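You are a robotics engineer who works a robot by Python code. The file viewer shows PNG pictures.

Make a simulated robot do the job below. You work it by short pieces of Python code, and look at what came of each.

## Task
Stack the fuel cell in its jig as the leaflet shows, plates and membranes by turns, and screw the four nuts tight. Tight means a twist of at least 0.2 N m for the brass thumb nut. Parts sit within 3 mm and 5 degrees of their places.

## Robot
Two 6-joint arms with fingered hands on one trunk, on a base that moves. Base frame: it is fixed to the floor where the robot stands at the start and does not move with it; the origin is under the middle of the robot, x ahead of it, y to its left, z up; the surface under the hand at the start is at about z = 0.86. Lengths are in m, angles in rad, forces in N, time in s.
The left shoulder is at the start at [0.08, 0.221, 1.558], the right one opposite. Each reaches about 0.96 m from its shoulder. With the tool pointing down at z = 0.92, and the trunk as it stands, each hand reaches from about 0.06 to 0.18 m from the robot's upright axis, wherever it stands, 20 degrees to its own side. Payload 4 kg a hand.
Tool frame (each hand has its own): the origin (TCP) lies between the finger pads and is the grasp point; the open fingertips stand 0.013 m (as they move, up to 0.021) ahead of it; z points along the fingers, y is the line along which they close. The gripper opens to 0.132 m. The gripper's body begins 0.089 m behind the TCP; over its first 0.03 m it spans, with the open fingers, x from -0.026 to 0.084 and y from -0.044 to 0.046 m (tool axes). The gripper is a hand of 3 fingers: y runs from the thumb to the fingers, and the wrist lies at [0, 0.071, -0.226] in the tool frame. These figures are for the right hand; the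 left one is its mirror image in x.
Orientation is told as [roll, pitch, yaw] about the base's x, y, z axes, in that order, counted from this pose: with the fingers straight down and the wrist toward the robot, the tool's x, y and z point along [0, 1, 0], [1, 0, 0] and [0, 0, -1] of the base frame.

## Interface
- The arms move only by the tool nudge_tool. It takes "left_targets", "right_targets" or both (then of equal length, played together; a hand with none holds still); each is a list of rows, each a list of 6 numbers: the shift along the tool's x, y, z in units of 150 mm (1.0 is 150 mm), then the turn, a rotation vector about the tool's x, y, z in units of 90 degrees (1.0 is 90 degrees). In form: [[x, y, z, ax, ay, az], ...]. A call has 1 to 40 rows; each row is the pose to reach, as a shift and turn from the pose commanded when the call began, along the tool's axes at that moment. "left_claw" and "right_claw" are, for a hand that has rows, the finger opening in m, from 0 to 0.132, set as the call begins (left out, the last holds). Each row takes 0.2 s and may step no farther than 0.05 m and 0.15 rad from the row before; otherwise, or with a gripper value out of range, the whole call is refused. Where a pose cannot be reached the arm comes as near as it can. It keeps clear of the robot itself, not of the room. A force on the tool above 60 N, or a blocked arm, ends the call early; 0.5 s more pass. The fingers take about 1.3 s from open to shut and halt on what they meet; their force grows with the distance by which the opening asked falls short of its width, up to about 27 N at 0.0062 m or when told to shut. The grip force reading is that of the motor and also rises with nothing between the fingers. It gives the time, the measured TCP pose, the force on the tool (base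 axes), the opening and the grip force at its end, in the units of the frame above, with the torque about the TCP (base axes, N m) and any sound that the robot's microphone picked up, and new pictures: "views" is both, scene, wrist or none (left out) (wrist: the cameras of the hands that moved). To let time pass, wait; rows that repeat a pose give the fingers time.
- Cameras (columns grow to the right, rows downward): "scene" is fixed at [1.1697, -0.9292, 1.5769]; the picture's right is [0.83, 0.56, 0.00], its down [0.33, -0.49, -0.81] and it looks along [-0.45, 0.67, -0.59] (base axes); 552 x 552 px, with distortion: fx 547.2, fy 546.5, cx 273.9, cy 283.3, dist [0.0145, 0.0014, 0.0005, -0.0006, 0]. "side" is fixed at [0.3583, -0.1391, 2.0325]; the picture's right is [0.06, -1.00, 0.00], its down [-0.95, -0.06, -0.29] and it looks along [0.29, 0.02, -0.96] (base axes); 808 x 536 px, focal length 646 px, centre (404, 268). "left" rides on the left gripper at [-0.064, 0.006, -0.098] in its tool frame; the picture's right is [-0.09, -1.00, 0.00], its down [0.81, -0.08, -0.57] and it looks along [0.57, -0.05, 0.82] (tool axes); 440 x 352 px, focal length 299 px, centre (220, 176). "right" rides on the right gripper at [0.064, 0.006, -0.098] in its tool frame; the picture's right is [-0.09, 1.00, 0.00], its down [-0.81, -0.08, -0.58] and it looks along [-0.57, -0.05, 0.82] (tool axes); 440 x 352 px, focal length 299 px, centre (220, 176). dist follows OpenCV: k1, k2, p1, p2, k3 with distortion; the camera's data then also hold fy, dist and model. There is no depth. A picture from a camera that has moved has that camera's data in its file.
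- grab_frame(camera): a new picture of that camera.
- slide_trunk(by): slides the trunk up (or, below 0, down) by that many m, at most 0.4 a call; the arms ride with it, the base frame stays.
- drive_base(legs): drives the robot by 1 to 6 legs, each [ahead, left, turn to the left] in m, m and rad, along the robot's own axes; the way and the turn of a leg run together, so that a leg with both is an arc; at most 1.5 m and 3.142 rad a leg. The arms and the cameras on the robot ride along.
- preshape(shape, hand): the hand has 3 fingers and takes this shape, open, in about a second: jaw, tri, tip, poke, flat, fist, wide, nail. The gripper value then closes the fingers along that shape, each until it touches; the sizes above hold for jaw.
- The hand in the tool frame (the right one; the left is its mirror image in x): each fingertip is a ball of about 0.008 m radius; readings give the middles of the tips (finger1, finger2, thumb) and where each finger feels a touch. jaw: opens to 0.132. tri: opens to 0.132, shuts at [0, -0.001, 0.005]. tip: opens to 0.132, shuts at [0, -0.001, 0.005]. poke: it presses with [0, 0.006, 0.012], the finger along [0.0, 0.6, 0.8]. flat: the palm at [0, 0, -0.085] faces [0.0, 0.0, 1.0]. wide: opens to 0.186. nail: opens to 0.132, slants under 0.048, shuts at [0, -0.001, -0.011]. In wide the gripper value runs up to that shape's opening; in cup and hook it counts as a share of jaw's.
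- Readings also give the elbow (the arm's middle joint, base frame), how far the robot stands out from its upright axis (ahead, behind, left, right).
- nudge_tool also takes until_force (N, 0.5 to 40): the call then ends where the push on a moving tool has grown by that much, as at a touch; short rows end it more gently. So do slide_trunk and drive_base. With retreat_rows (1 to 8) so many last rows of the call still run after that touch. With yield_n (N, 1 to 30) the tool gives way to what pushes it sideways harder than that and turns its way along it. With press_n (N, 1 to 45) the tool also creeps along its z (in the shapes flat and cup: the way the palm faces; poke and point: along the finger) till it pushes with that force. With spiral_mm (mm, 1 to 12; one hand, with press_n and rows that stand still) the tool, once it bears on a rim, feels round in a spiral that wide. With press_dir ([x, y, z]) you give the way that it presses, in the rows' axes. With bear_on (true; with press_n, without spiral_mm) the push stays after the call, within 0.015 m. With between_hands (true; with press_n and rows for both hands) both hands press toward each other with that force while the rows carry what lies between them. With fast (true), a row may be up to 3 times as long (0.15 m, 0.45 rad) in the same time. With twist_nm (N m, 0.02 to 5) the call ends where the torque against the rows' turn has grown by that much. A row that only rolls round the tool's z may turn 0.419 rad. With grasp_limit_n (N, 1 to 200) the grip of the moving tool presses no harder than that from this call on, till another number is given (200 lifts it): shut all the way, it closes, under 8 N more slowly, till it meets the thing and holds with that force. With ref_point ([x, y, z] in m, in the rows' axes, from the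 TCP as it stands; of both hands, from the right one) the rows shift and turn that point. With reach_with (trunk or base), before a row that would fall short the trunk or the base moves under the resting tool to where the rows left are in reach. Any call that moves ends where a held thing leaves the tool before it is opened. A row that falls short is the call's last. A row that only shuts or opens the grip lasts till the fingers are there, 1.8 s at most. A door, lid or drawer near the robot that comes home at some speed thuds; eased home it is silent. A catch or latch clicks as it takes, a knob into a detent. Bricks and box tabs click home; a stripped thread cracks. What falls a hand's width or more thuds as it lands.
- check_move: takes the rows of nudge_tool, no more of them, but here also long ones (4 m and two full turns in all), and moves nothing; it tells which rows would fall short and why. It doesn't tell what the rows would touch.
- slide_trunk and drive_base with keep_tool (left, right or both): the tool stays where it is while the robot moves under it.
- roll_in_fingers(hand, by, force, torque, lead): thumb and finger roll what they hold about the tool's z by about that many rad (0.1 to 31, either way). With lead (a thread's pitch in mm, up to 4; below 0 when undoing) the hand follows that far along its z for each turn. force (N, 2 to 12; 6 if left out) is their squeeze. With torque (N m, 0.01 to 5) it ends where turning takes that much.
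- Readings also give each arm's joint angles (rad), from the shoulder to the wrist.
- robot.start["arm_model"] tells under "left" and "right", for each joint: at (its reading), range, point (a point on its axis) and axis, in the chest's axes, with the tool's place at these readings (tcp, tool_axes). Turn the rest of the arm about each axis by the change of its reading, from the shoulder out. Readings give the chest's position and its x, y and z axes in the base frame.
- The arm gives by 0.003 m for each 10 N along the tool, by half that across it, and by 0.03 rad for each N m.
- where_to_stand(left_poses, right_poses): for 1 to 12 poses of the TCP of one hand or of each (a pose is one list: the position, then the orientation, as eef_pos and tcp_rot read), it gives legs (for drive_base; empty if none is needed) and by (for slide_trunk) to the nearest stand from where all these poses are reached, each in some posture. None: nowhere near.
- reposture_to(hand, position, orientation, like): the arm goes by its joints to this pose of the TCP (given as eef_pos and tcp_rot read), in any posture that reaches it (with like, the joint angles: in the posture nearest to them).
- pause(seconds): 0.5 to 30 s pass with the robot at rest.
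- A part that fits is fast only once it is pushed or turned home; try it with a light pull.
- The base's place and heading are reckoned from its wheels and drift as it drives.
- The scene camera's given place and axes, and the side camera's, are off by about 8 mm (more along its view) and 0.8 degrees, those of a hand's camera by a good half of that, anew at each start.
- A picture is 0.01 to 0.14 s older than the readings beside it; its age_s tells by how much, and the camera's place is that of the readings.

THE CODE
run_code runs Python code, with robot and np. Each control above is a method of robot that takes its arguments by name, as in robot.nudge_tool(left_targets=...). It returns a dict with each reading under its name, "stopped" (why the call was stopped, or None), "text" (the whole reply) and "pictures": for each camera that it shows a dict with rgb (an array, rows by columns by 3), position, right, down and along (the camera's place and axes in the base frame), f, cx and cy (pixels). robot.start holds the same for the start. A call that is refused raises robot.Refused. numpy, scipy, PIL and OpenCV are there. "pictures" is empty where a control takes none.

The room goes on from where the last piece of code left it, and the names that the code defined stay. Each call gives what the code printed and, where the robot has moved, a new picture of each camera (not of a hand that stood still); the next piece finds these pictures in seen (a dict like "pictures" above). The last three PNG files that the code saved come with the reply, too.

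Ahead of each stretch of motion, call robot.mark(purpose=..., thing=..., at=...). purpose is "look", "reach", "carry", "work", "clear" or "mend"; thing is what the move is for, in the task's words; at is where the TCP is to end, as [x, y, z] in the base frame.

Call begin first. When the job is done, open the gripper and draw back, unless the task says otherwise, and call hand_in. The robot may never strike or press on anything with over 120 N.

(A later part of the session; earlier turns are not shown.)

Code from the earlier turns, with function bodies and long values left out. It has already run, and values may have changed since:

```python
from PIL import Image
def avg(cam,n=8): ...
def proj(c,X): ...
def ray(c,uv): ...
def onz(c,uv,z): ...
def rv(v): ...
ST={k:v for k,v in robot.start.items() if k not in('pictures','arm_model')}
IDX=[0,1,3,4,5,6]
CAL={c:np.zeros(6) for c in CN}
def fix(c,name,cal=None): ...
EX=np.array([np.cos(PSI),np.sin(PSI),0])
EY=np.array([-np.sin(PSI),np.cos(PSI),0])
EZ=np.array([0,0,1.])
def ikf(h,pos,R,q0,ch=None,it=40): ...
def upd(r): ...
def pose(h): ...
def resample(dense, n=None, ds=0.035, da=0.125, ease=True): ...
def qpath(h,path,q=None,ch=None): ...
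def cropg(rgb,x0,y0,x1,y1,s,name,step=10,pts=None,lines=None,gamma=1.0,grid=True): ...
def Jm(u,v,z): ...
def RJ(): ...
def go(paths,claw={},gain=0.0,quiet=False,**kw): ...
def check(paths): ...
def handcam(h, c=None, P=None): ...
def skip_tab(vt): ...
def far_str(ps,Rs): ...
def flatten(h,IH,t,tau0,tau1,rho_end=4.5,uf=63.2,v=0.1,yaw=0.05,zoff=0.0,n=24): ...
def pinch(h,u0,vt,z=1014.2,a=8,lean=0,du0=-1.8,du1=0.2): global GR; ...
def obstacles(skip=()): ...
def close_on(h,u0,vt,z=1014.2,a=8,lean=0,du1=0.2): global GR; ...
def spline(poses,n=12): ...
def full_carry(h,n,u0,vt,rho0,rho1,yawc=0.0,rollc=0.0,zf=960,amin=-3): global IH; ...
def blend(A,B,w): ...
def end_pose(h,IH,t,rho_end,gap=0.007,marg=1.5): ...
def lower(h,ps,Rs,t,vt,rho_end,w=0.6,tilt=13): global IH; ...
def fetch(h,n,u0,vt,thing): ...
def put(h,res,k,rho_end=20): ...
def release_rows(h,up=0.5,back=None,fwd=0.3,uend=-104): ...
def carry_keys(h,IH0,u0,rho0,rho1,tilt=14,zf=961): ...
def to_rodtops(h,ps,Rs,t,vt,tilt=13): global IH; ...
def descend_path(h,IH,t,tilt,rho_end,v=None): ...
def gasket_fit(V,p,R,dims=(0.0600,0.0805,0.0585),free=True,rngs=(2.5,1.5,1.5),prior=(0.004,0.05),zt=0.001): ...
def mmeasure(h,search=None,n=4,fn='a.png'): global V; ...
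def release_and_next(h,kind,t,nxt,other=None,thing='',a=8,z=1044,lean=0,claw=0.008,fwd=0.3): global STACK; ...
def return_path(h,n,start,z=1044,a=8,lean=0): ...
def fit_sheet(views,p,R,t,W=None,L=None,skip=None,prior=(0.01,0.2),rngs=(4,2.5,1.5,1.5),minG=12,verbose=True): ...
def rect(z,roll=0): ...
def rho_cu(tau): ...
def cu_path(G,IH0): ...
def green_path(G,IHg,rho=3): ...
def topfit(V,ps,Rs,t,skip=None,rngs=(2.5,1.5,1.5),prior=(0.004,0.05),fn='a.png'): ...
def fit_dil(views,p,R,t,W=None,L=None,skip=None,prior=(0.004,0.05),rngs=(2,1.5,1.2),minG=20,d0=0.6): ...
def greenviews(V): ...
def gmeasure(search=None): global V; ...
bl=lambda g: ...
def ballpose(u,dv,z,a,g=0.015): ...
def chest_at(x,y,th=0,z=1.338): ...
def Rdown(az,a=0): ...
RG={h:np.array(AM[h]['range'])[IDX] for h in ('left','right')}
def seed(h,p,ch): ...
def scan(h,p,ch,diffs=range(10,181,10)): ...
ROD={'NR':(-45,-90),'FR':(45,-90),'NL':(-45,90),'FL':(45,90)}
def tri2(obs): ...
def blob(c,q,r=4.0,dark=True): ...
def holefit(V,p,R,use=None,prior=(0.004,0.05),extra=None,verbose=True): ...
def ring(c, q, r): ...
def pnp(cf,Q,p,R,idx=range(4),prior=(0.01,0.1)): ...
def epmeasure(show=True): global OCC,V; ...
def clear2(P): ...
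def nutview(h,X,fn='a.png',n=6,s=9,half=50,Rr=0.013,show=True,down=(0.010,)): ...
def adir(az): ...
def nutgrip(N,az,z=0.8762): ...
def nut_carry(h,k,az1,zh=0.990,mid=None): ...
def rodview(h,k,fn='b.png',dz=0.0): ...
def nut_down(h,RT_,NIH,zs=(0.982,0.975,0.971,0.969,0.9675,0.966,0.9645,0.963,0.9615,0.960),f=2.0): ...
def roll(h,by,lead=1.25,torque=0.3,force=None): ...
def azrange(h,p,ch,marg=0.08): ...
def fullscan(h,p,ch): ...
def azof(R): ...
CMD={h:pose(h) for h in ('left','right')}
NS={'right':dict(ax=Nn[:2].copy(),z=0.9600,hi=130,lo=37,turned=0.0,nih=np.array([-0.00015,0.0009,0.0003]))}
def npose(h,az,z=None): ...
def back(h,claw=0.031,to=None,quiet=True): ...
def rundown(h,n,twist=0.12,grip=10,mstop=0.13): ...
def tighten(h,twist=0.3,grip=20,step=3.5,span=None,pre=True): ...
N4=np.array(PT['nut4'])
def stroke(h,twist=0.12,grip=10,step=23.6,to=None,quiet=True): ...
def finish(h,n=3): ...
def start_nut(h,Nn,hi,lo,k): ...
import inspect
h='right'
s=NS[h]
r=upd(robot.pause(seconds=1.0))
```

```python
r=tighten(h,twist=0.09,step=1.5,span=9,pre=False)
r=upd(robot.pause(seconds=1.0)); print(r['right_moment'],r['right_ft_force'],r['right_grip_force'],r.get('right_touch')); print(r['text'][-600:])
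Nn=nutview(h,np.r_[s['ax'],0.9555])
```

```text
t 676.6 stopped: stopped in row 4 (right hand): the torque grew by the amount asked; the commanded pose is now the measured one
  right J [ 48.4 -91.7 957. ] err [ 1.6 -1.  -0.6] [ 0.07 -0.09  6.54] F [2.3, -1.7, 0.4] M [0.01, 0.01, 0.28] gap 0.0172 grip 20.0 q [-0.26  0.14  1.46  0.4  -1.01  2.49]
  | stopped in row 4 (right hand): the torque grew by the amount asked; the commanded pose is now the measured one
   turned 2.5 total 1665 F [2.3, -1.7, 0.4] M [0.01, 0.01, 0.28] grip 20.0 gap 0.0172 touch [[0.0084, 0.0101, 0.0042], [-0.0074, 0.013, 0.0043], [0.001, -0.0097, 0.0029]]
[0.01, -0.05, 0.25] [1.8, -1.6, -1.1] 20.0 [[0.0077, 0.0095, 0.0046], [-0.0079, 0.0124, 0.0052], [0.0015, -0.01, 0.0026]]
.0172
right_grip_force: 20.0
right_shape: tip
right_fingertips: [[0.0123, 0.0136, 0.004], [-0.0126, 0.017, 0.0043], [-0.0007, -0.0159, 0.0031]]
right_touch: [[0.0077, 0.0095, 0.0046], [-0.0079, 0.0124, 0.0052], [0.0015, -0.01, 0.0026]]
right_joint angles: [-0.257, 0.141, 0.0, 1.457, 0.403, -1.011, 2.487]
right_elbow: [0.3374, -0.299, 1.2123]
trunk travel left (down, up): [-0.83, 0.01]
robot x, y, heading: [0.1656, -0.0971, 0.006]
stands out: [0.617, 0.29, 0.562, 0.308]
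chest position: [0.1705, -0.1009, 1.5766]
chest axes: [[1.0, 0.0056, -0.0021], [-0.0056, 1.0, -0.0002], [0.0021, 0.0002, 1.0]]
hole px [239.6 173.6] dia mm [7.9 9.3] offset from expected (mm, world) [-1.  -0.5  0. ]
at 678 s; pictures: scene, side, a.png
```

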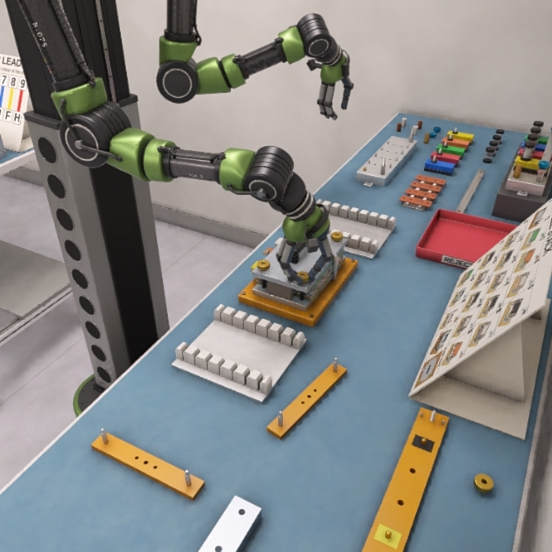

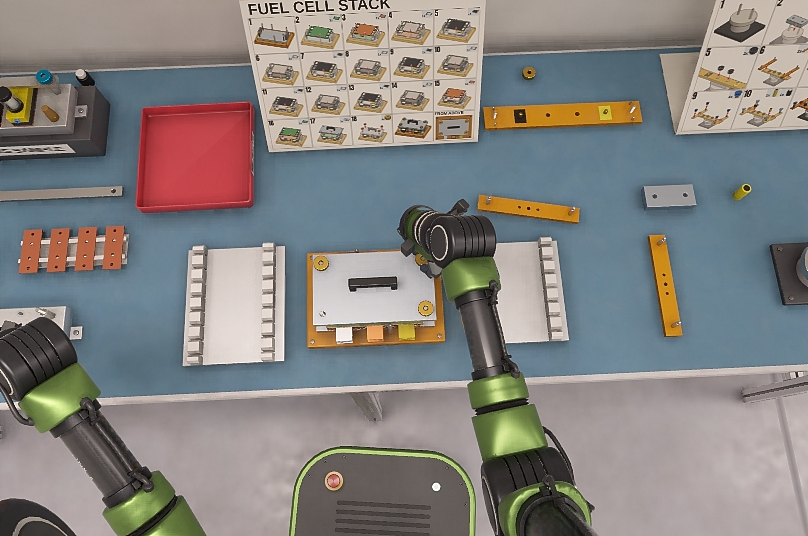

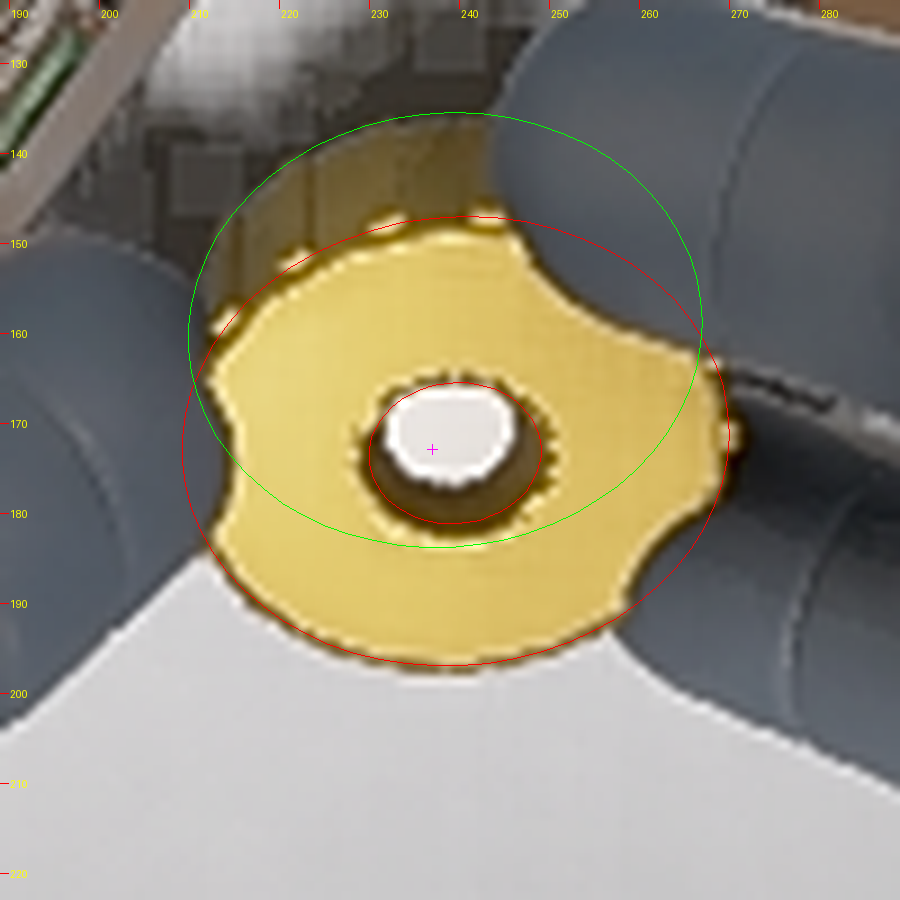

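```python
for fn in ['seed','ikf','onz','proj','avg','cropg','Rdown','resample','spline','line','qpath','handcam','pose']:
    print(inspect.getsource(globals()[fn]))
print(CAL.keys() if isinstance(CAL,dict) else CAL)
print(N4, Jm(*ROD['NL'],952.3))
print(RG, IDX)
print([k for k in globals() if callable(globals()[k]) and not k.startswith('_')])
```

```text
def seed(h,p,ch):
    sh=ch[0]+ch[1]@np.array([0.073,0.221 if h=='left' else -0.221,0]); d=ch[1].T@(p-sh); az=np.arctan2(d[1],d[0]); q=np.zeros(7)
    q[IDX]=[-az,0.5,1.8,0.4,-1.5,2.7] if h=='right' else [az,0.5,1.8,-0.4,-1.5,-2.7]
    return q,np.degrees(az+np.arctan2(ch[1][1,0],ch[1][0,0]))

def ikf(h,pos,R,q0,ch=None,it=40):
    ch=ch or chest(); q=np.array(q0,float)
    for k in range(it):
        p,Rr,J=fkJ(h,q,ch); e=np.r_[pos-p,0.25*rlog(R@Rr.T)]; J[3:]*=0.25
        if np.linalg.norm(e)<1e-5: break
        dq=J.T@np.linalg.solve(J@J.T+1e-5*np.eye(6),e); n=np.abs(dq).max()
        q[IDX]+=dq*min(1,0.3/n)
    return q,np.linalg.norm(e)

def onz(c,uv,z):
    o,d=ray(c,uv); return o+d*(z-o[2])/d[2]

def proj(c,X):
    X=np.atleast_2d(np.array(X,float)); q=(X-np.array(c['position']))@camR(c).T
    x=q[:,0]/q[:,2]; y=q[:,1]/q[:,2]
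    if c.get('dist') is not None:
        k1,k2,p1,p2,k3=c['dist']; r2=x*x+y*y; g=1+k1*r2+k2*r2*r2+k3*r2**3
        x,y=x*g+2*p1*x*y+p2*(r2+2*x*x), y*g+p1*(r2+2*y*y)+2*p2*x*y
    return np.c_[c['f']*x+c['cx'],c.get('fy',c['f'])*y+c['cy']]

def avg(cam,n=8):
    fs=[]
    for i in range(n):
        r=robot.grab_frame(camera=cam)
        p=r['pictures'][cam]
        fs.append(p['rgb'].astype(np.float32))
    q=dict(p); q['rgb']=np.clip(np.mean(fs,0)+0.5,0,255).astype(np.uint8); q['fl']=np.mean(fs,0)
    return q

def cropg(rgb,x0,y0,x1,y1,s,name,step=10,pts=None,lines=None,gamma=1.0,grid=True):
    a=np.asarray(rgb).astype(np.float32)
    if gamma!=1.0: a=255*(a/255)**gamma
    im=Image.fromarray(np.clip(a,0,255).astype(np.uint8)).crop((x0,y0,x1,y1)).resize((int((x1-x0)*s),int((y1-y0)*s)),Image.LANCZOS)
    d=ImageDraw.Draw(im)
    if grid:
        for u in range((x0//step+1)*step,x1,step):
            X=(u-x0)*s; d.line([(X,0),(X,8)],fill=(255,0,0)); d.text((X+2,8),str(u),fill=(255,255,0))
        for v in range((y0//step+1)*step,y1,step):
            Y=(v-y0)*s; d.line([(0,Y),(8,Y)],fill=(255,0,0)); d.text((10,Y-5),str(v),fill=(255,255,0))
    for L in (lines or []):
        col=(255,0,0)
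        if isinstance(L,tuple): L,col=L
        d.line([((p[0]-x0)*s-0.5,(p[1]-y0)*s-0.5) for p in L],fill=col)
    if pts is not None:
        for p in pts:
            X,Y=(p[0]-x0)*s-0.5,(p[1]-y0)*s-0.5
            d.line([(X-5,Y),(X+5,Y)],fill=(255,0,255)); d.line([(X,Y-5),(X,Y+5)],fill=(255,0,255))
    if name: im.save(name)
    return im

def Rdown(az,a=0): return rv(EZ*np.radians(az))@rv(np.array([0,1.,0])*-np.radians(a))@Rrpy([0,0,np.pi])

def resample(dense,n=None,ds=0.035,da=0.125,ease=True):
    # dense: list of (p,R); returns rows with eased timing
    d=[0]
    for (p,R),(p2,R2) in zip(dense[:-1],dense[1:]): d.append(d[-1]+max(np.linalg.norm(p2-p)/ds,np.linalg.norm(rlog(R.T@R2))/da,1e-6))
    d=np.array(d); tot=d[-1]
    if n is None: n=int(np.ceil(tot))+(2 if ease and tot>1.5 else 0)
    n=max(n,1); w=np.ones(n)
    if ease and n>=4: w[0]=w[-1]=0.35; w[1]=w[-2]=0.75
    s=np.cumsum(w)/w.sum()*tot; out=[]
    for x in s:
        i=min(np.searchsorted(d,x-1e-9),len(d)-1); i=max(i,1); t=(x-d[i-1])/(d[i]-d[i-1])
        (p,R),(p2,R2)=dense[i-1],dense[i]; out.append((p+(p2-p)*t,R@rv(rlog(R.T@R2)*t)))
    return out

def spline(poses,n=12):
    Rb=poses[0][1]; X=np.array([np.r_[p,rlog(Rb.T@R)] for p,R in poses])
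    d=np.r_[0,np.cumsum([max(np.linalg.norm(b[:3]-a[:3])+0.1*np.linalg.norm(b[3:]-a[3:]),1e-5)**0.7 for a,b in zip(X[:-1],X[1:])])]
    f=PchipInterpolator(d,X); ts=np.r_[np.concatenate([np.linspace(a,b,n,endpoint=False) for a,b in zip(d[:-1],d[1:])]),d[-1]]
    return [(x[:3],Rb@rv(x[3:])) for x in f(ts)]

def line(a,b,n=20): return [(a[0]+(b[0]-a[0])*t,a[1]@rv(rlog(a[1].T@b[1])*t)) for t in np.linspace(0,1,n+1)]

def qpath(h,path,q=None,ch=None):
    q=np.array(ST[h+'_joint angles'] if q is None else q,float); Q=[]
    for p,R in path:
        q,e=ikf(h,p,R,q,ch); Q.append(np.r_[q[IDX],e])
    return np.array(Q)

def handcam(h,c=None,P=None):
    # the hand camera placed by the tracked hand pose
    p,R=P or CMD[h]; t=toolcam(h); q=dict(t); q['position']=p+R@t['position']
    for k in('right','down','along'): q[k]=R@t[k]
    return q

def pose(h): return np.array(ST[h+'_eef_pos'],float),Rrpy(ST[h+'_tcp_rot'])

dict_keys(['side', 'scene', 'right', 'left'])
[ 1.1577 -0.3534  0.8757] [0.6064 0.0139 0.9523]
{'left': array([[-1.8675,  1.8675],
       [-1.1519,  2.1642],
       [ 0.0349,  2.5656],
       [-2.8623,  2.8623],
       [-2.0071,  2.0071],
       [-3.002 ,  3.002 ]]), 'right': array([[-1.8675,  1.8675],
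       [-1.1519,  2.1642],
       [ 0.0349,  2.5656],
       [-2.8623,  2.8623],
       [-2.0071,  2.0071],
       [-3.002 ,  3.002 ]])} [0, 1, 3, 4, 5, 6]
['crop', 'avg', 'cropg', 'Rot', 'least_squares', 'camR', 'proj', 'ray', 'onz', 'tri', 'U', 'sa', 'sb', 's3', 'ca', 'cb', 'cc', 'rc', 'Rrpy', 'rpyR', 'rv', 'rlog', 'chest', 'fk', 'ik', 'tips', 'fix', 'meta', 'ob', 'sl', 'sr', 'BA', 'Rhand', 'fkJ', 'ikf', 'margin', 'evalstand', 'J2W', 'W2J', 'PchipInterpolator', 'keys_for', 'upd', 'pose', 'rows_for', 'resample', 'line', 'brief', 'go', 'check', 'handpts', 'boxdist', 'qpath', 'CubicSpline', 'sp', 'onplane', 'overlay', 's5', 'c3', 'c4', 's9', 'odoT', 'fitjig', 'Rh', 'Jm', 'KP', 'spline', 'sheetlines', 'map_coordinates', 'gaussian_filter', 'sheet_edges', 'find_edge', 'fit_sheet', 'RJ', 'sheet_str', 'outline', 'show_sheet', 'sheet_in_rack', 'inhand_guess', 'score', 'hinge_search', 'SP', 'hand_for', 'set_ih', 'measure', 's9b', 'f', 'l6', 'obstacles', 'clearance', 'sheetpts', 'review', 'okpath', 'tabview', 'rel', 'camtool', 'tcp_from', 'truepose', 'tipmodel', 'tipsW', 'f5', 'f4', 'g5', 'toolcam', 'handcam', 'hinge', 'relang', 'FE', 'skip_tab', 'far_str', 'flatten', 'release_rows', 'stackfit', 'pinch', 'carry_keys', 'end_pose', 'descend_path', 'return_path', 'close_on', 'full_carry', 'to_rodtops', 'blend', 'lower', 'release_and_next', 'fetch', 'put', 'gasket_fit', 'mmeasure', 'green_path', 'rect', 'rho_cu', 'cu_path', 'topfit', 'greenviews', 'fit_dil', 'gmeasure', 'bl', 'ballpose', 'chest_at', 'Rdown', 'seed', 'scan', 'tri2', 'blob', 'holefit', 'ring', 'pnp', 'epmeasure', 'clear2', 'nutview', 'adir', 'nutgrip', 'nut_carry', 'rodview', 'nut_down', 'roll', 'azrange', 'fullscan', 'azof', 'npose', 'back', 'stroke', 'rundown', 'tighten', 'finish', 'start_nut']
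at 678 s; pictures: none, as the robot has not moved
```

```python
print(CAL['side'])
cs=avg('side',6); cn=avg('scene',6)
print({k:v for k,v in cs.items() if k not in('rgb','fl')})
print(ST['chest position'],ST['chest axes'])
```

```text
[ 0.0032 -0.0056  0.0018 -0.0025 -0.001  -0.0002]
{'position': array([ 0.3583, -0.1391,  2.0325]), 'right': array([ 0.0619, -0.9981,  0.    ]), 'down': array([-0.9546, -0.0592, -0.2919]), 'along': array([ 0.2913,  0.0181, -0.9565]), 'f': 646.2, 'cx': 404.0, 'cy': 268.0, 'age_s': 0.045}
[0.1705, -0.1009, 1.5766] [[1.0, 0.0056, -0.0021], [-0.0056, 1.0, -0.0002], [0.0021, 0.0002, 1.0]]
at 678 s; pictures: none, as the robot has not moved
```

```python
CS=fix(cs,'side'); CN=fix(cn,'scene')
for q in [(100,395),(400,381),(780,364)]: print('edge',onz(CS,q,0.8615).round(3))
for nm,q,z in [('leaflet near right',(478,141),0.8615),('nut',(529,72),0.8757),('bar L',(486,117),0.872),('bar R',(641,112),0.872),('leaf2 near left',(675,134),0.8615),('table far',(560,52),0.8615)]: print(nm,onz(CS,q,z).round(3))
print('leaf base near', onz(CN,(409,391),0.8615).round(3),'leaf base far',onz(CN,(526,438),0.8615).round(3))
cropg(cs['rgb'],440,0,720,160,3.2,'a.png',step=20)
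cropg(cn['rgb'],352,180,552,552,2.6,'b.png',step=20)
NL=Jm(*ROD['NL'],957)
for (x,y,th,z) in [(0.31,-0.43,42,1.45),(0.31,-0.43,42,1.40),(0.31,-0.43,42,1.50),(0.31,-0.43,30,1.45),(0.28,-0.40,42,1.40),(0.28,-0.40,30,1.40),(0.25,-0.35,30,1.35),(0.31,-0.43,55,1.45)]:
    ch=chest_at(x,y,np.radians(th),z)
    print((x,y,th,z),'N4',azrange('right',N4+EZ*0.0005,ch),'N4 high',azrange('right',N4+EZ*0.07,ch),'NL',azrange('right',NL,ch))
```

```text
edge [0.454 0.407 0.861]
edge [ 0.512 -0.127  0.861]
edge [ 0.584 -0.813  0.861]
leaflet near right [ 1.001 -0.253  0.861]
nut [ 1.159 -0.353  0.876]
bar L [ 1.051 -0.267  0.872]
bar R [ 1.082 -0.581  0.872]
leaf2 near left [ 1.042 -0.651  0.861]
table far [ 1.221 -0.421  0.861]
leaf base near [ 0.992 -0.235  0.862] leaf base far [ 1.189 -0.223  0.862]
(0.31, -0.43, 42, 1.45) N4 ([(25, 'j5'), (73, 'reach')], 48) N4 high ([(28, 'j5'), (100, 'reach')], 72) NL ([(95, 'j5'), (182, 'j4')], 87)
(0.31, -0.43, 42, 1.4) N4 ([(28, 'j5'), (94, 'reach')], 66) N4 high ([(28, 'j5'), (118, 'reach')], 90) NL ([(95, 'j5'), (173, 'j4')], 78)
(0.31, -0.43, 42, 1.5) N4 ([(52, 'reach'), (52, 'reach')], 0) N4 high ([(28, 'j5'), (82, 'reach')], 54) NL ([(92, 'j5'), (200, 'j4')], 108)
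(0.31, -0.43, 30, 1.45) N4 ([(54, 'reach'), (54, 'reach')], 0) N4 high ([(30, 'j5'), (69, 'reach')], 39) NL ([(90, 'j5'), (198, 'j4')], 108)
(0.28, -0.4, 42, 1.4) N4 ([(25, 'j5'), (73, 'reach')], 48) N4 high ([(25, 'j5'), (97, 'reach')], 72) NL ([(91, 'j5'), (163, 'j4')], 72)
(0.28, -0.4, 30, 1.4) N4 ([(51, 'reach'), (51, 'reach')], 0) N4 high ([(27, 'j5'), (66, 'reach')], 39) NL ([(89, 'j5'), (170, 'j4')], 81)
(0.25, -0.35, 30, 1.35) N4 ([(47, 'reach'), (47, 'reach')], 0) N4 high ([(23, 'j5'), (59, 'reach')], 36) NL ([(85, 'j5'), (148, 'j4')], 63)
(0.31, -0.43, 55, 1.45) N4 ([(24, 'j5'), (96, 'reach')], 72) N4 high ([(24, 'j5'), (126, 'reach')], 102) NL ([(96, 'j5'), (174, 'j4')], 78)
at 678 s; pictures: a.png, b.png
```

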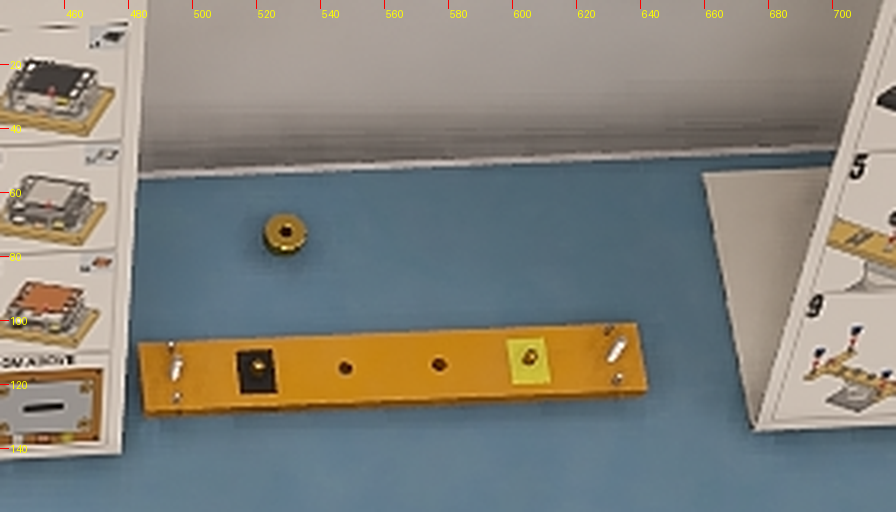

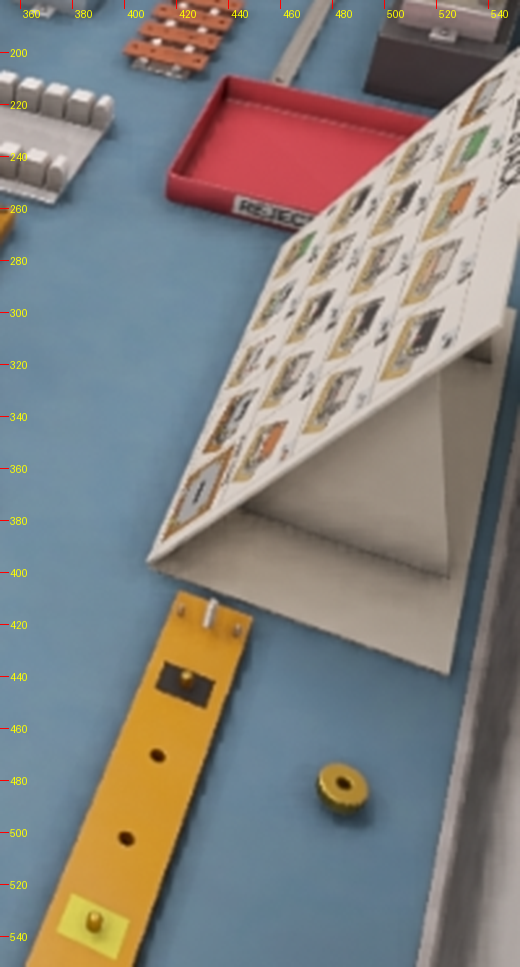

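```python
cropg(cn['rgb'],0,60,260,460,2.6,'a.png',step=20)
cropg(cs['rgb'],280,340,808,536,1.8,'b.png',step=20)
print(robot.start['text'][:1500])
```

```text
clock: 0.0
left_eef_pos: [0.5691, 0.3993, 0.942]
left_tcp_rot: [0.0, 0.002, 0.001]
left_ft_force: [0.0, -0.2, 0.2]
left_moment: [-0.01, 0.0, 0.0]
left_finger_gap: 0.132
left_grip_force: 0.1
left_shape: jaw
left_fingertips: [[-0.0119, 0.0744, 0.0055], [0.0114, 0.0744, 0.0049], [-0.0003, -0.0749, 0.0034]]
left_joint angles: [0.311, 0.656, 0.0, 0.688, -0.218, -2.007, -0.333]
left_elbow: [0.3256, 0.2989, 1.2837]
right_eef_pos: [0.5997, -0.2209, 0.9434]
right_tcp_rot: [0.0, 0.002, -0.001]
right_ft_force: [0.2, 0.2, 0.1]
right_moment: [-0.02, 0.03, -0.01]
right_finger_gap: 0.1319
right_grip_force: 0.1
right_shape: jaw
right_fingertips: [[0.0112, 0.0749, 0.0059], [-0.0123, 0.0741, 0.0043], [-0.0004, -0.074, 0.0039]]
right_joint angles: [0.0, 0.677, 0.0, 0.651, 0.0, -2.023, 0.0]
right_elbow: [0.3436, -0.2205, 1.2876]
trunk travel left (down, up): [-0.811, 0.029]
robot x, y, heading: [-0.0001, -0.0005, -0.003]
stands out: [0.726, 0.29, 0.449, 0.292]
chest position: [0.0057, 0.0012, 1.5577]
chest axes: [[1.0, 0.0, -0.0035], [0.0, 1.0, -0.0005], [0.0035, 0.0005, 1.0]]
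at 678 s; pictures: a.png, b.png
```

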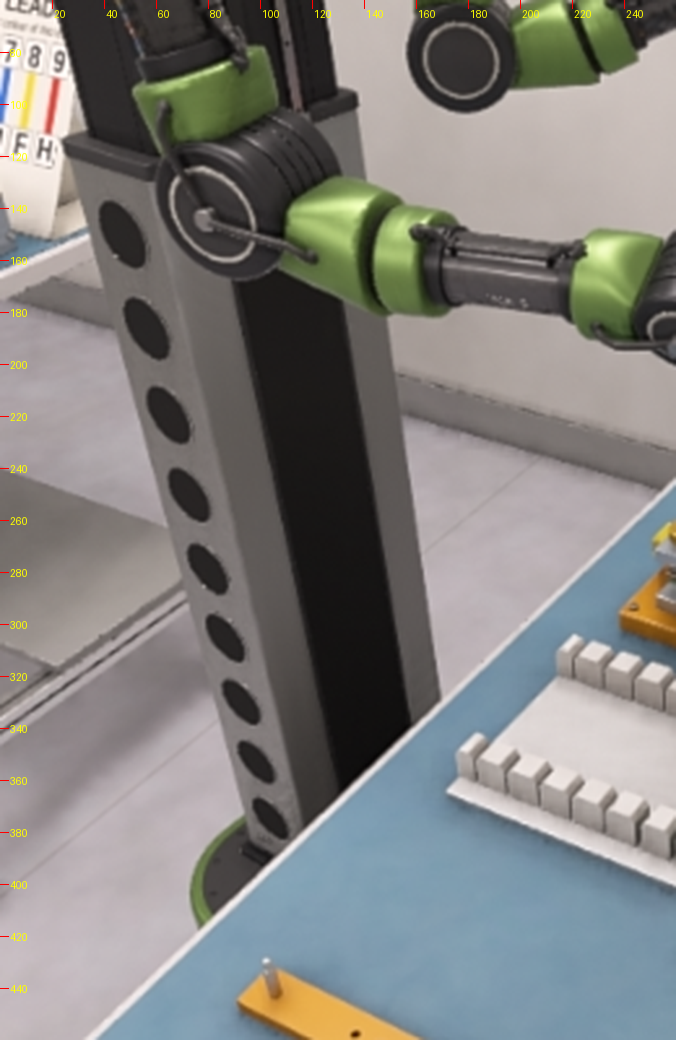

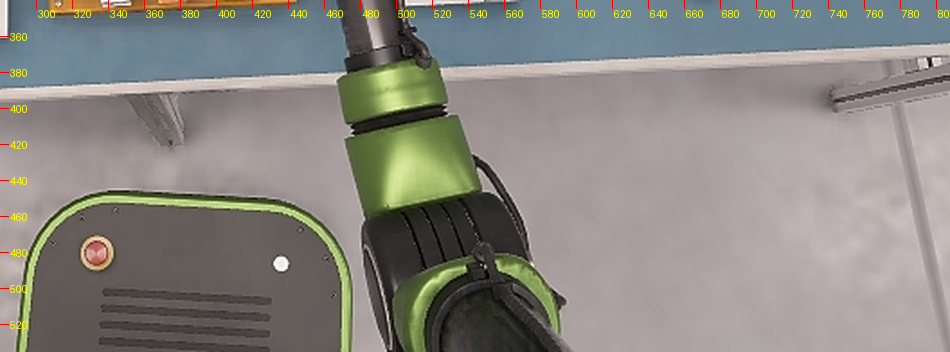

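```python
def vline(c,qs):
    o=np.array(c['position']); D=[ray(c,q)[1] for q in qs]; return o[:2],np.mean([d[:2]/np.linalg.norm(d[:2]) for d in D],0),[np.degrees(np.arctan2(d[1],d[0])).round(2) for d in D]
o,d1,a1=vline(CN,[(66,170),(117,370)]); o,d2,a2=vline(CN,[(150,185),(169,330)]); print(a1,a2)
for x in np.arange(-0.05,0.2,0.02):
    y1=o[1]+d1[1]/d1[0]*(x-o[0]); y2=o[1]+d2[1]/d2[0]*(x-o[0]); print(round(x,2),round(y1,3),round(y2,3),round((y1+y2)/2,3))
for z in (0.2,0.25,0.3):
    print(z,[ (onz(CS,q,z)[:2]-np.array([0.1656,-0.0971])).round(3).tolist() for q in [(291,530),(296,480),(315,455),(345,446),(440,451),(465,465),(476,495),(476,530)]])
print('leg1',onz(CS,(376,420),0.0).round(3),onz(CS,(382,415),0.0).round(3),onz(CS,(366,415),0).round(3),'leg2',onz(CS,(743,396),0).round(3))
```

```text
[np.float64(146.49), np.float64(146.09)] [np.float64(138.23), np.float64(138.48)]
-0.05 -0.112 0.16 0.024
-0.03 -0.125 0.142 0.009
-0.01 -0.138 0.125 -0.007
0.01 -0.152 0.107 -0.022
0.03 -0.165 0.089 -0.038
0.05 -0.178 0.071 -0.054
0.07 -0.192 0.054 -0.069
0.09 -0.205 0.036 -0.085
0.11 -0.218 0.018 -0.1
0.13 -0.232 0.0 -0.116
0.15 -0.245 -0.018 -0.131
0.17 -0.258 -0.035 -0.147
0.19 -0.272 -0.053 -0.162
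0.2 [[0.022, 0.241], [0.147, 0.242], [0.215, 0.197], [0.244, 0.118], [0.246, -0.142], [0.214, -0.211], [0.139, -0.243], [0.052, -0.246]]
0.25 [[0.027, 0.233], [0.149, 0.234], [0.215, 0.191], [0.242, 0.114], [0.245, -0.139], [0.214, -0.207], [0.141, -0.238], [0.056, -0.24]]
0.3 [[0.032, 0.226], [0.15, 0.226], [0.214, 0.184], [0.241, 0.109], [0.244, -0.137], [0.213, -0.202], [0.142, -0.232], [0.06, -0.235]]
leg1 [ 0.497 -0.05   0.   ] [ 0.513 -0.067  0.   ] [ 0.51  -0.018  0.   ] leg2 [ 0.639 -1.181  0.   ]
at 678 s; pictures: none, as the robot has not moved
```

```python
LEG=np.array([[0.49,-0.08],[0.53,-0.08],[0.49,-0.03],[0.53,-0.03],[0.6,-0.075],[0.7,-0.065]])
def basegap(x,y,th):
    Rz=rv(EZ*th)[:2,:2]; Q=(LEG-np.array([x,y]))@Rz; d=np.abs(Q)-np.array([0.25-0.13,0.25-0.13])
    return (np.linalg.norm(np.maximum(d,0),axis=1)-0.13).min()
def elb(h,p,az,ch):
    q,a=seed(h,p,ch); q,e=ikf(h,p,Rdown(az),q,ch,it=150); return np.round(q[IDX],2),round(e,4)
NRp=Jm(*ROD['NR'],957)
for (x,y,th,z) in [(0.40,-0.45,42,1.577),(0.43,-0.46,42,1.577),(0.43,-0.46,55,1.577),(0.40,-0.45,55,1.577),(0.45,-0.48,45,1.577),(0.40,-0.45,42,1.53),(0.38,-0.45,50,1.53)]:
    ch=chest_at(x,y,np.radians(th),z)
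    print((x,y,th,z),'gap %.3f'%basegap(x,y,np.radians(th)),'col u gap %.3f'%(0.4954-(np.array([x,y])+rv(EZ*np.radians(th))[:2,:2]@np.array([-0.06,-0.125]))@EX[:2]),'N4',azrange('right',N4+EZ*0.0005,ch),elb('right',N4,38,ch),'NL',azrange('right',NL,ch),'NR',azrange('right',NRp,ch))
```

```text
(0.4, -0.45, 42, 1.577) gap 0.086 col u gap 0.121 N4 ([(29, 'j5'), (68, 'reach')], 39) (array([ 0.41,  0.53,  0.63,  0.43, -0.53,  2.5 ]), np.float64(0.0)) NL ([(101, 'j5'), (197, 'reach')], 96) NR ([(98, 'j5'), (197, 'j4')], 99)
(0.43, -0.46, 42, 1.577) gap 0.087 col u gap 0.093 N4 ([(31, 'j5'), (91, 'reach')], 60) (array([ 0.37,  0.41,  0.82,  0.35, -0.59,  2.62]), np.float64(0.0)) NL ([(104, 'j5'), (191, 'reach')], 87) NR ([(103, 'j5'), (205, 'j4')], 102)
(0.43, -0.46, 55, 1.577) gap 0.101 col u gap 0.063 N4 ([(27, 'j5'), (117, 'reach')], 90) (array([ 0.68,  0.28,  1.02,  0.39, -0.68,  2.53]), np.float64(0.0)) NL ([(106, 'j5'), (247, 'reach')], 141) NR ([(106, 'j5'), (202, 'j4')], 96)
(0.4, -0.45, 55, 1.577) gap 0.105 col u gap 0.091 N4 ([(25, 'j5'), (94, 'reach')], 69) (array([ 0.72,  0.38,  0.88,  0.44, -0.65,  2.45]), np.float64(0.0)) NL ([(103, 'j5'), (442, 'j5')], 339) NR ([(101, 'j5'), (197, 'j4')], 96)
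(0.45, -0.48, 45, 1.577) gap 0.104 col u gap 0.068 N4 ([(33, 'j5'), (108, 'reach')], 75) (array([ 0.38,  0.33,  0.95,  0.29, -0.62,  2.7 ]), np.float64(0.0)) NL ([(106, 'j5'), (184, 'reach')], 78) NR ([(106, 'j5'), (208, 'j4')], 102)
(0.4, -0.45, 42, 1.53) gap 0.086 col u gap 0.121 N4 ([(29, 'j5'), (101, 'reach')], 72) (array([ 0.41,  0.43,  0.93,  0.32, -0.73,  2.63]), np.float64(0.0)) NL ([(101, 'j5'), (227, 'reach')], 126) NR ([(98, 'j5'), (185, 'j4')], 87)
(0.38, -0.45, 50, 1.53) gap 0.107 col u gap 0.123 N4 ([(26, 'j5'), (101, 'reach')], 75) (array([ 0.61,  0.42,  0.95,  0.37, -0.75,  2.55]), np.float64(0.0)) NL ([(100, 'j5'), (214, 'j4')], 114) NR ([(97, 'j5'), (184, 'j4')], 87)
at 678 s; pictures: none, as the robot has not moved
```

```python
for q in [(0,168),(33,152)]: print('rear top edge u',(onz(CN,q,0.8615)@EX).round(3))
for z in (0.1,0.2,0.3):
    print(z,[(onz(CN,q,z)@EX).round(3) for q in [(0,335),(72,283)]], 'visible under our table to u', (onz(CS,(600,376),z)@EX).round(3))
cropg(cs['rgb'],720,340,808,430,9,'a.png',step=20,gamma=0.8)
cropg(cs['rgb'],330,375,410,435,9,'b.png',step=20,gamma=0.8)
cl=avg('left',4); Image.fromarray(cl['rgb']).resize((880,704)).save('c.png')
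```

```text
rear top edge u -0.461
rear top edge u -0.472
0.1 [np.float64(-0.714), np.float64(-0.723)] visible under our table to u 0.579
0.2 [np.float64(-0.594), np.float64(-0.602)] visible under our table to u 0.567
0.3 [np.float64(-0.474), np.float64(-0.482)] visible under our table to u 0.555
at 678 s; pictures: a.png, b.png, c.png
```

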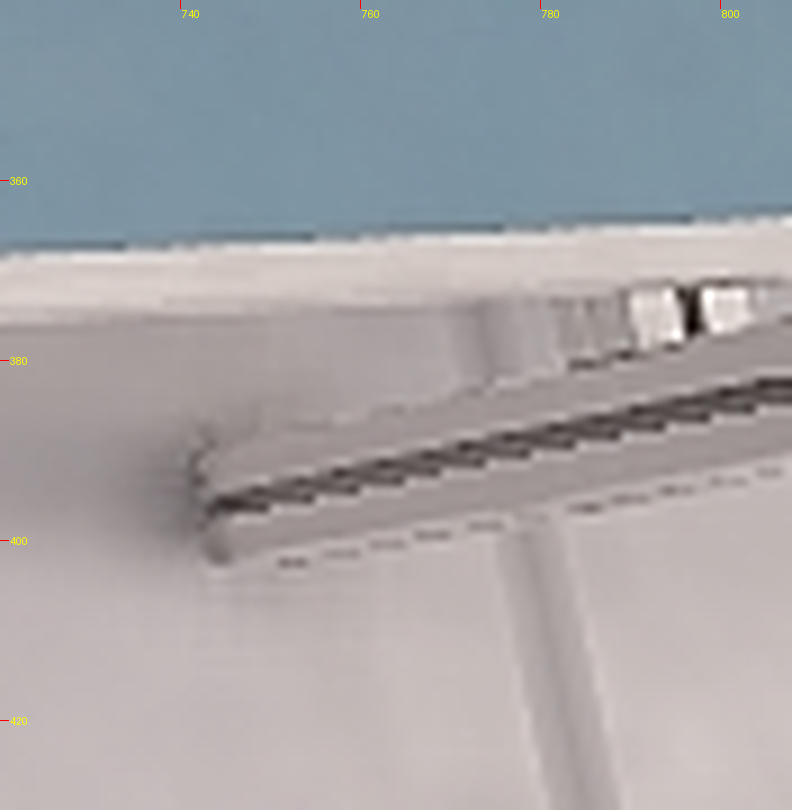

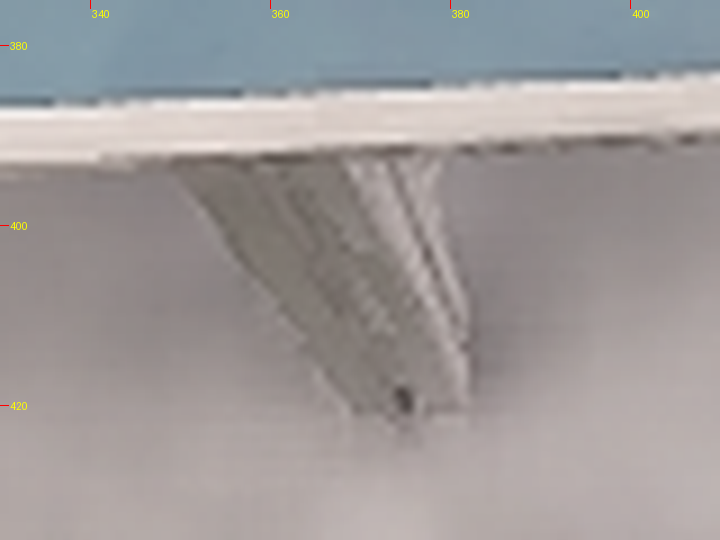

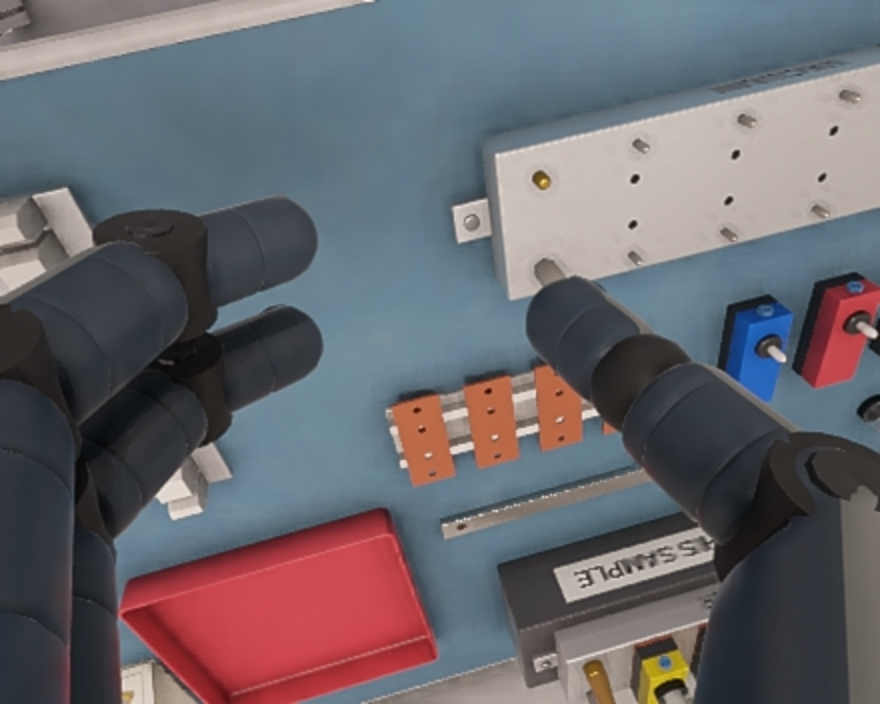

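```python
h='right'
p,R=npose(h,azof(pose(h)[1]),0.9563); p0,R0_=CMD[h]; print(p,p0,azof(R0_))
T=np.array([0.558,-0.604,1.01])
K=[(p0+EZ*0.025,R0_),(np.array([0.712,-0.185,1.012]),Rdown(42)),(np.array([0.66,-0.40,1.022]),Rdown(15)),(T,Rdown(-13))]
path=[(p0,R0_),(p0+EZ*0.003,R0_),(p0+EZ*0.012,R0_),K[0]]+resample(spline(K),ds=0.045,da=0.13)
print(len(path)); print(qpath(h,path).round(2)[::3]); ok=check({h:path})
if ok:
    robot.mark(purpose='clear',thing='third thumb nut',at=[float(x) for x in T])
    r=go({h:path},claw={h:0.04})
    CMD[h]=pose(h)
```

```text
[ 0.7169 -0.1558  0.9579] [ 0.7187 -0.1567  0.957 ] 46.09976327792661
17
[[-0.26  0.15  1.44  0.4  -1.01  2.49  0.  ]
 [-0.26  0.15  1.52  0.39 -1.08  2.52  0.  ]
 [-0.11  0.05  1.74  0.34 -1.18  2.61  0.  ]
 [ 0.18 -0.04  1.86  0.35 -1.21  2.6   0.  ]
 [ 0.5  -0.08  1.89  0.37 -1.22  2.56  0.  ]
 [ 0.8  -0.06  1.85  0.4  -1.21  2.51  0.  ]]
every row is in reach
t 683.1 stopped: None
  right J [-162.8 -516.7 1010.1] err [-3.5  2.5  0.1] [-0.09  0.27 -0.21] F [0.0, 0.0, 0.0] M [0.03, 0.01, 0.03] gap 0.0418 grip 0.2 q [ 0.85 -0.06  1.85  0.4  -1.22  2.5 ]
at 683 s; pictures: scene, right, side
```

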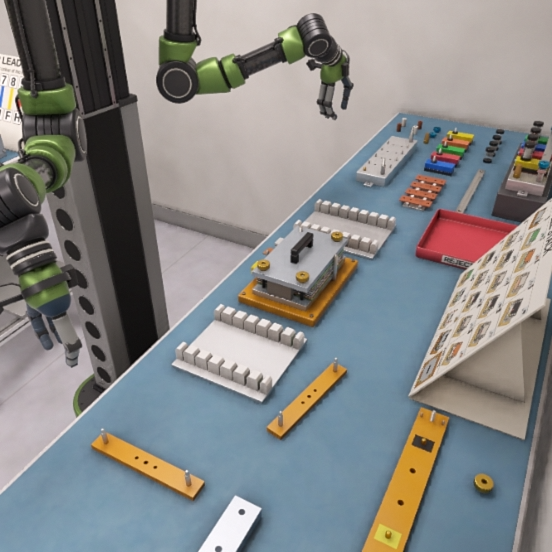

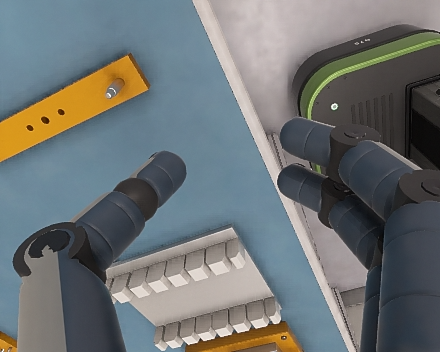

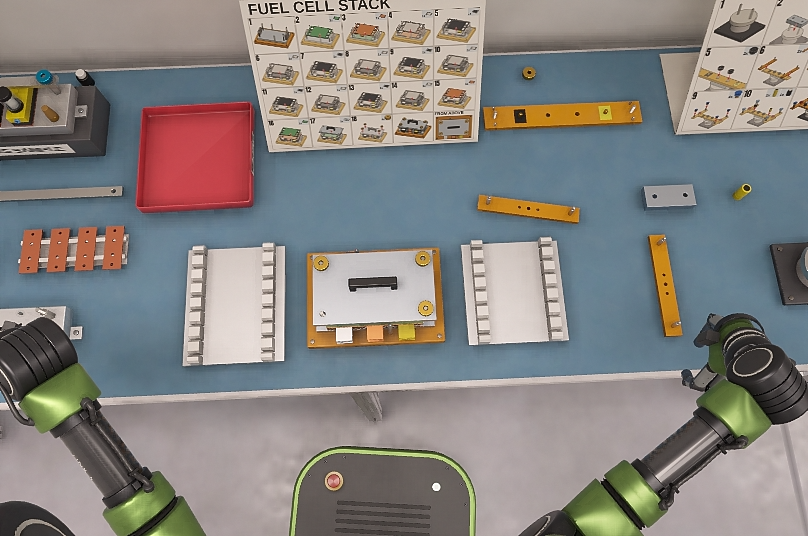

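```python
def arc(x,y,th,X,Y,TH):
    d=rv(EZ*-th)[:2,:2]@np.array([X-x,Y-y]); t=TH-th
    V=np.array([[np.sin(t),-(1-np.cos(t))],[1-np.cos(t),np.sin(t)]])/t if abs(t)>1e-6 else np.eye(2)
    a=np.linalg.solve(V,d); return [float(a[0]),float(a[1]),float(t)]
x,y,th=ST['robot x, y, heading']; leg=arc(x,y,th,0.305,-0.445,np.radians(55)); print(leg)
for f_ in np.linspace(0.01,1,8):
    t=leg[2]*f_; V=np.array([[np.sin(t),-(1-np.cos(t))],[1-np.cos(t),np.sin(t)]])/t; d=rv(EZ*th)[:2,:2]@V@np.array(leg[:2])*f_; b=np.array([x,y])+d
    print(b.round(3),'leg gap %.3f'%basegap(b[0],b[1],th+t),'hand',(b+rv(EZ*t)[:2,:2]@(pose('right')[0][:2]-np.array([x,y]))).round(3))
robot.mark(purpose='reach',thing='fourth thumb nut',at=[1.158,-0.353,0.876])
r=upd(robot.drive_base(legs=[leg])); print(r['text'])
for k in('left','right'): CMD[k]=pose(k)
```

```text
[-0.03959608153482597, -0.3873674357982931, 0.9539310885968812]
[ 0.165 -0.101] leg gap 0.075 hand [ 0.559 -0.602]
[ 0.164 -0.156] leg gap 0.084 hand [ 0.622 -0.6  ]
[ 0.171 -0.211] leg gap 0.093 hand [ 0.683 -0.589]
[ 0.184 -0.264] leg gap 0.104 hand [ 0.743 -0.57 ]
[ 0.205 -0.315] leg gap 0.116 hand [ 0.8   -0.543]
[ 0.232 -0.363] leg gap 0.129 hand [ 0.853 -0.508]
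[ 0.266 -0.406] leg gap 0.142 hand [ 0.9   -0.467]
[ 0.305 -0.445] leg gap 0.155 hand [ 0.942 -0.42 ]
clock: 686.2
left_eef_pos: [0.0601, 0.0894, 1.0904]
left_tcp_rot: [0.0, 0.208, -0.741]
left_ft_force: [-1.4, 0.8, 0.4]
left_moment: [0.02, -0.02, -0.01]
left_finger_gap: 0.041
left_grip_force: 0.1
left_shape: jaw
left_fingertips: [[-0.0125, 0.0292, 0.0063], [0.0125, 0.0282, 0.0051], [-0.0002, -0.0292, 0.0041]]
left_joint angles: [0.672, -0.271, 0.0, 2.22, -0.595, -1.253, -2.419]
left_elbow: [0.1768, -0.3198, 1.207]
right_eef_pos: [0.9417, -0.4006, 1.0116]
right_tcp_rot: [0.005, -0.006, -2.389]
right_ft_force: [0.5, -0.5, 0.0]
right_moment: [-0.01, -0.02, -0.03]
right_finger_gap: 0.0418
right_grip_force: 0.0
right_shape: tip
right_fingertips: [[0.0122, 0.0284, 0.0048], [-0.0133, 0.027, 0.0053], [0.0007, -0.0285, 0.0042]]
right_joint angles: [0.846, -0.065, 0.0, 1.854, 0.4, -1.218, 2.503]
right_elbow: [0.5518, -0.4986, 1.2023]
trunk travel left (down, up): [-0.83, 0.01]
robot x, y, heading: [0.3096, -0.4434, 0.987]
stands out: [0.455, 0.29, 0.563, 0.59]
chest position: [0.3103, -0.443, 1.5775]
chest axes: [[0.5501, 0.8351, -0.0009], [-0.8351, 0.5501, -0.0011], [-0.0004, 0.0014, 1.0]]
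at 686 s; pictures: scene, right, left, side
```

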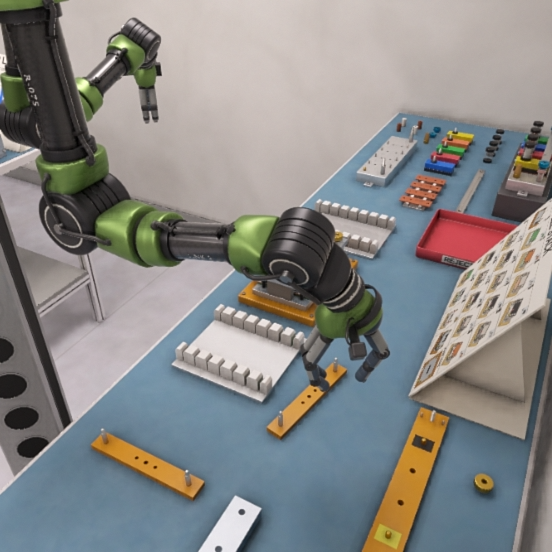

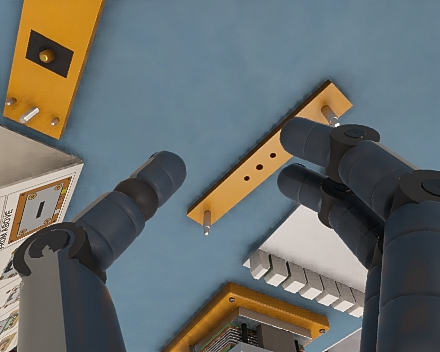

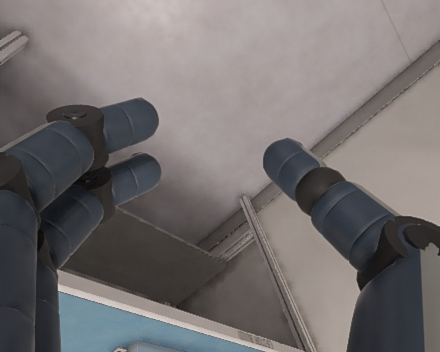

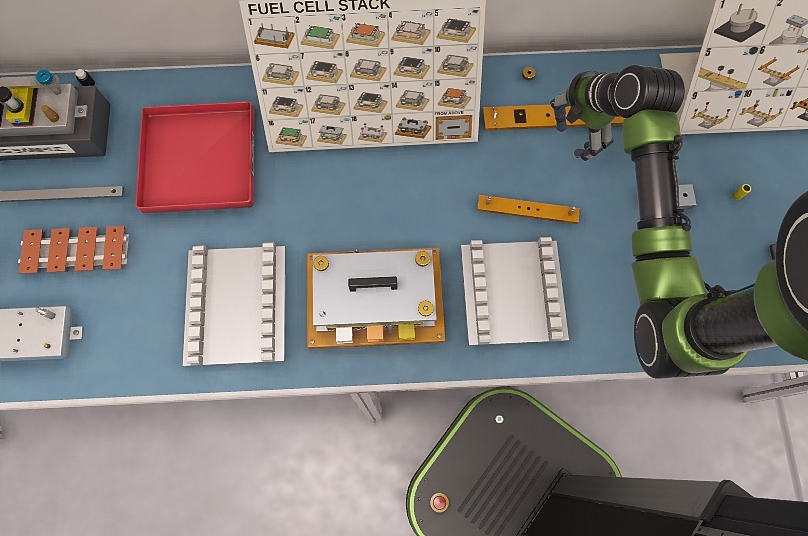

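```python
cl=avg('left',4); cf=handcam('left'); cropg(cl['rgb'],0,0,440,352,2.4,'a.png',step=20,gamma=0.7)
legp=onz(cf,(245,199),0.0); print('end leg',legp.round(3),'u',legp@EX)
for z in (0.1,0.15,0.2,0.25,0.3,0.35):
    print(z,'leg px',proj(cf,legp+EZ*z).round(0),'shelf u',[(onz(cf,q,z)@EX).round(3) for q in [(118,207),(225,262)]],[(onz(cf,q,z)@EY).round(3) for q in [(118,207),(225,262)]],'leg v',(legp@EY).round(3))
cs2=avg('side',6); CS2=fix(cs2,'side'); cropg(cs2['rgb'],390,370,650,536,4,'b.png',step=20)
cr=avg('right',6); cfr=handcam('right')
P=[Jm(*ROD['FR'],0)]
print('right cam: bar L corner',onz(cfr,(59,138),0.872).round(4),'leaflet corner',onz(cfr,(83,163),0.8615).round(4))
```

```text
end leg [0.366 1.119 0.   ] u 0.4839333395674835
0.1 leg px [[250. 211.]] shelf u [np.float64(0.847), np.float64(0.839)] [np.float64(0.531), np.float64(1.263)] leg v 1.073
0.15 leg px [[253. 218.]] shelf u [np.float64(0.81), np.float64(0.802)] [np.float64(0.508), np.float64(1.206)] leg v 1.073
0.2 leg px [[256. 225.]] shelf u [np.float64(0.773), np.float64(0.765)] [np.float64(0.485), np.float64(1.149)] leg v 1.073
0.25 leg px [[259. 232.]] shelf u [np.float64(0.736), np.float64(0.728)] [np.float64(0.461), np.float64(1.092)] leg v 1.073
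0.3 leg px [[262. 240.]] shelf u [np.float64(0.698), np.float64(0.691)] [np.float64(0.438), np.float64(1.035)] leg v 1.073
0.35 leg px [[266. 248.]] shelf u [np.float64(0.661), np.float64(0.654)] [np.float64(0.415), np.float64(0.978)] leg v 1.073
right cam: bar L corner [ 1.0267 -0.2629  0.872 ] leaflet corner [ 0.9989 -0.2418  0.8615]
at 686 s; pictures: a.png, b.png
```

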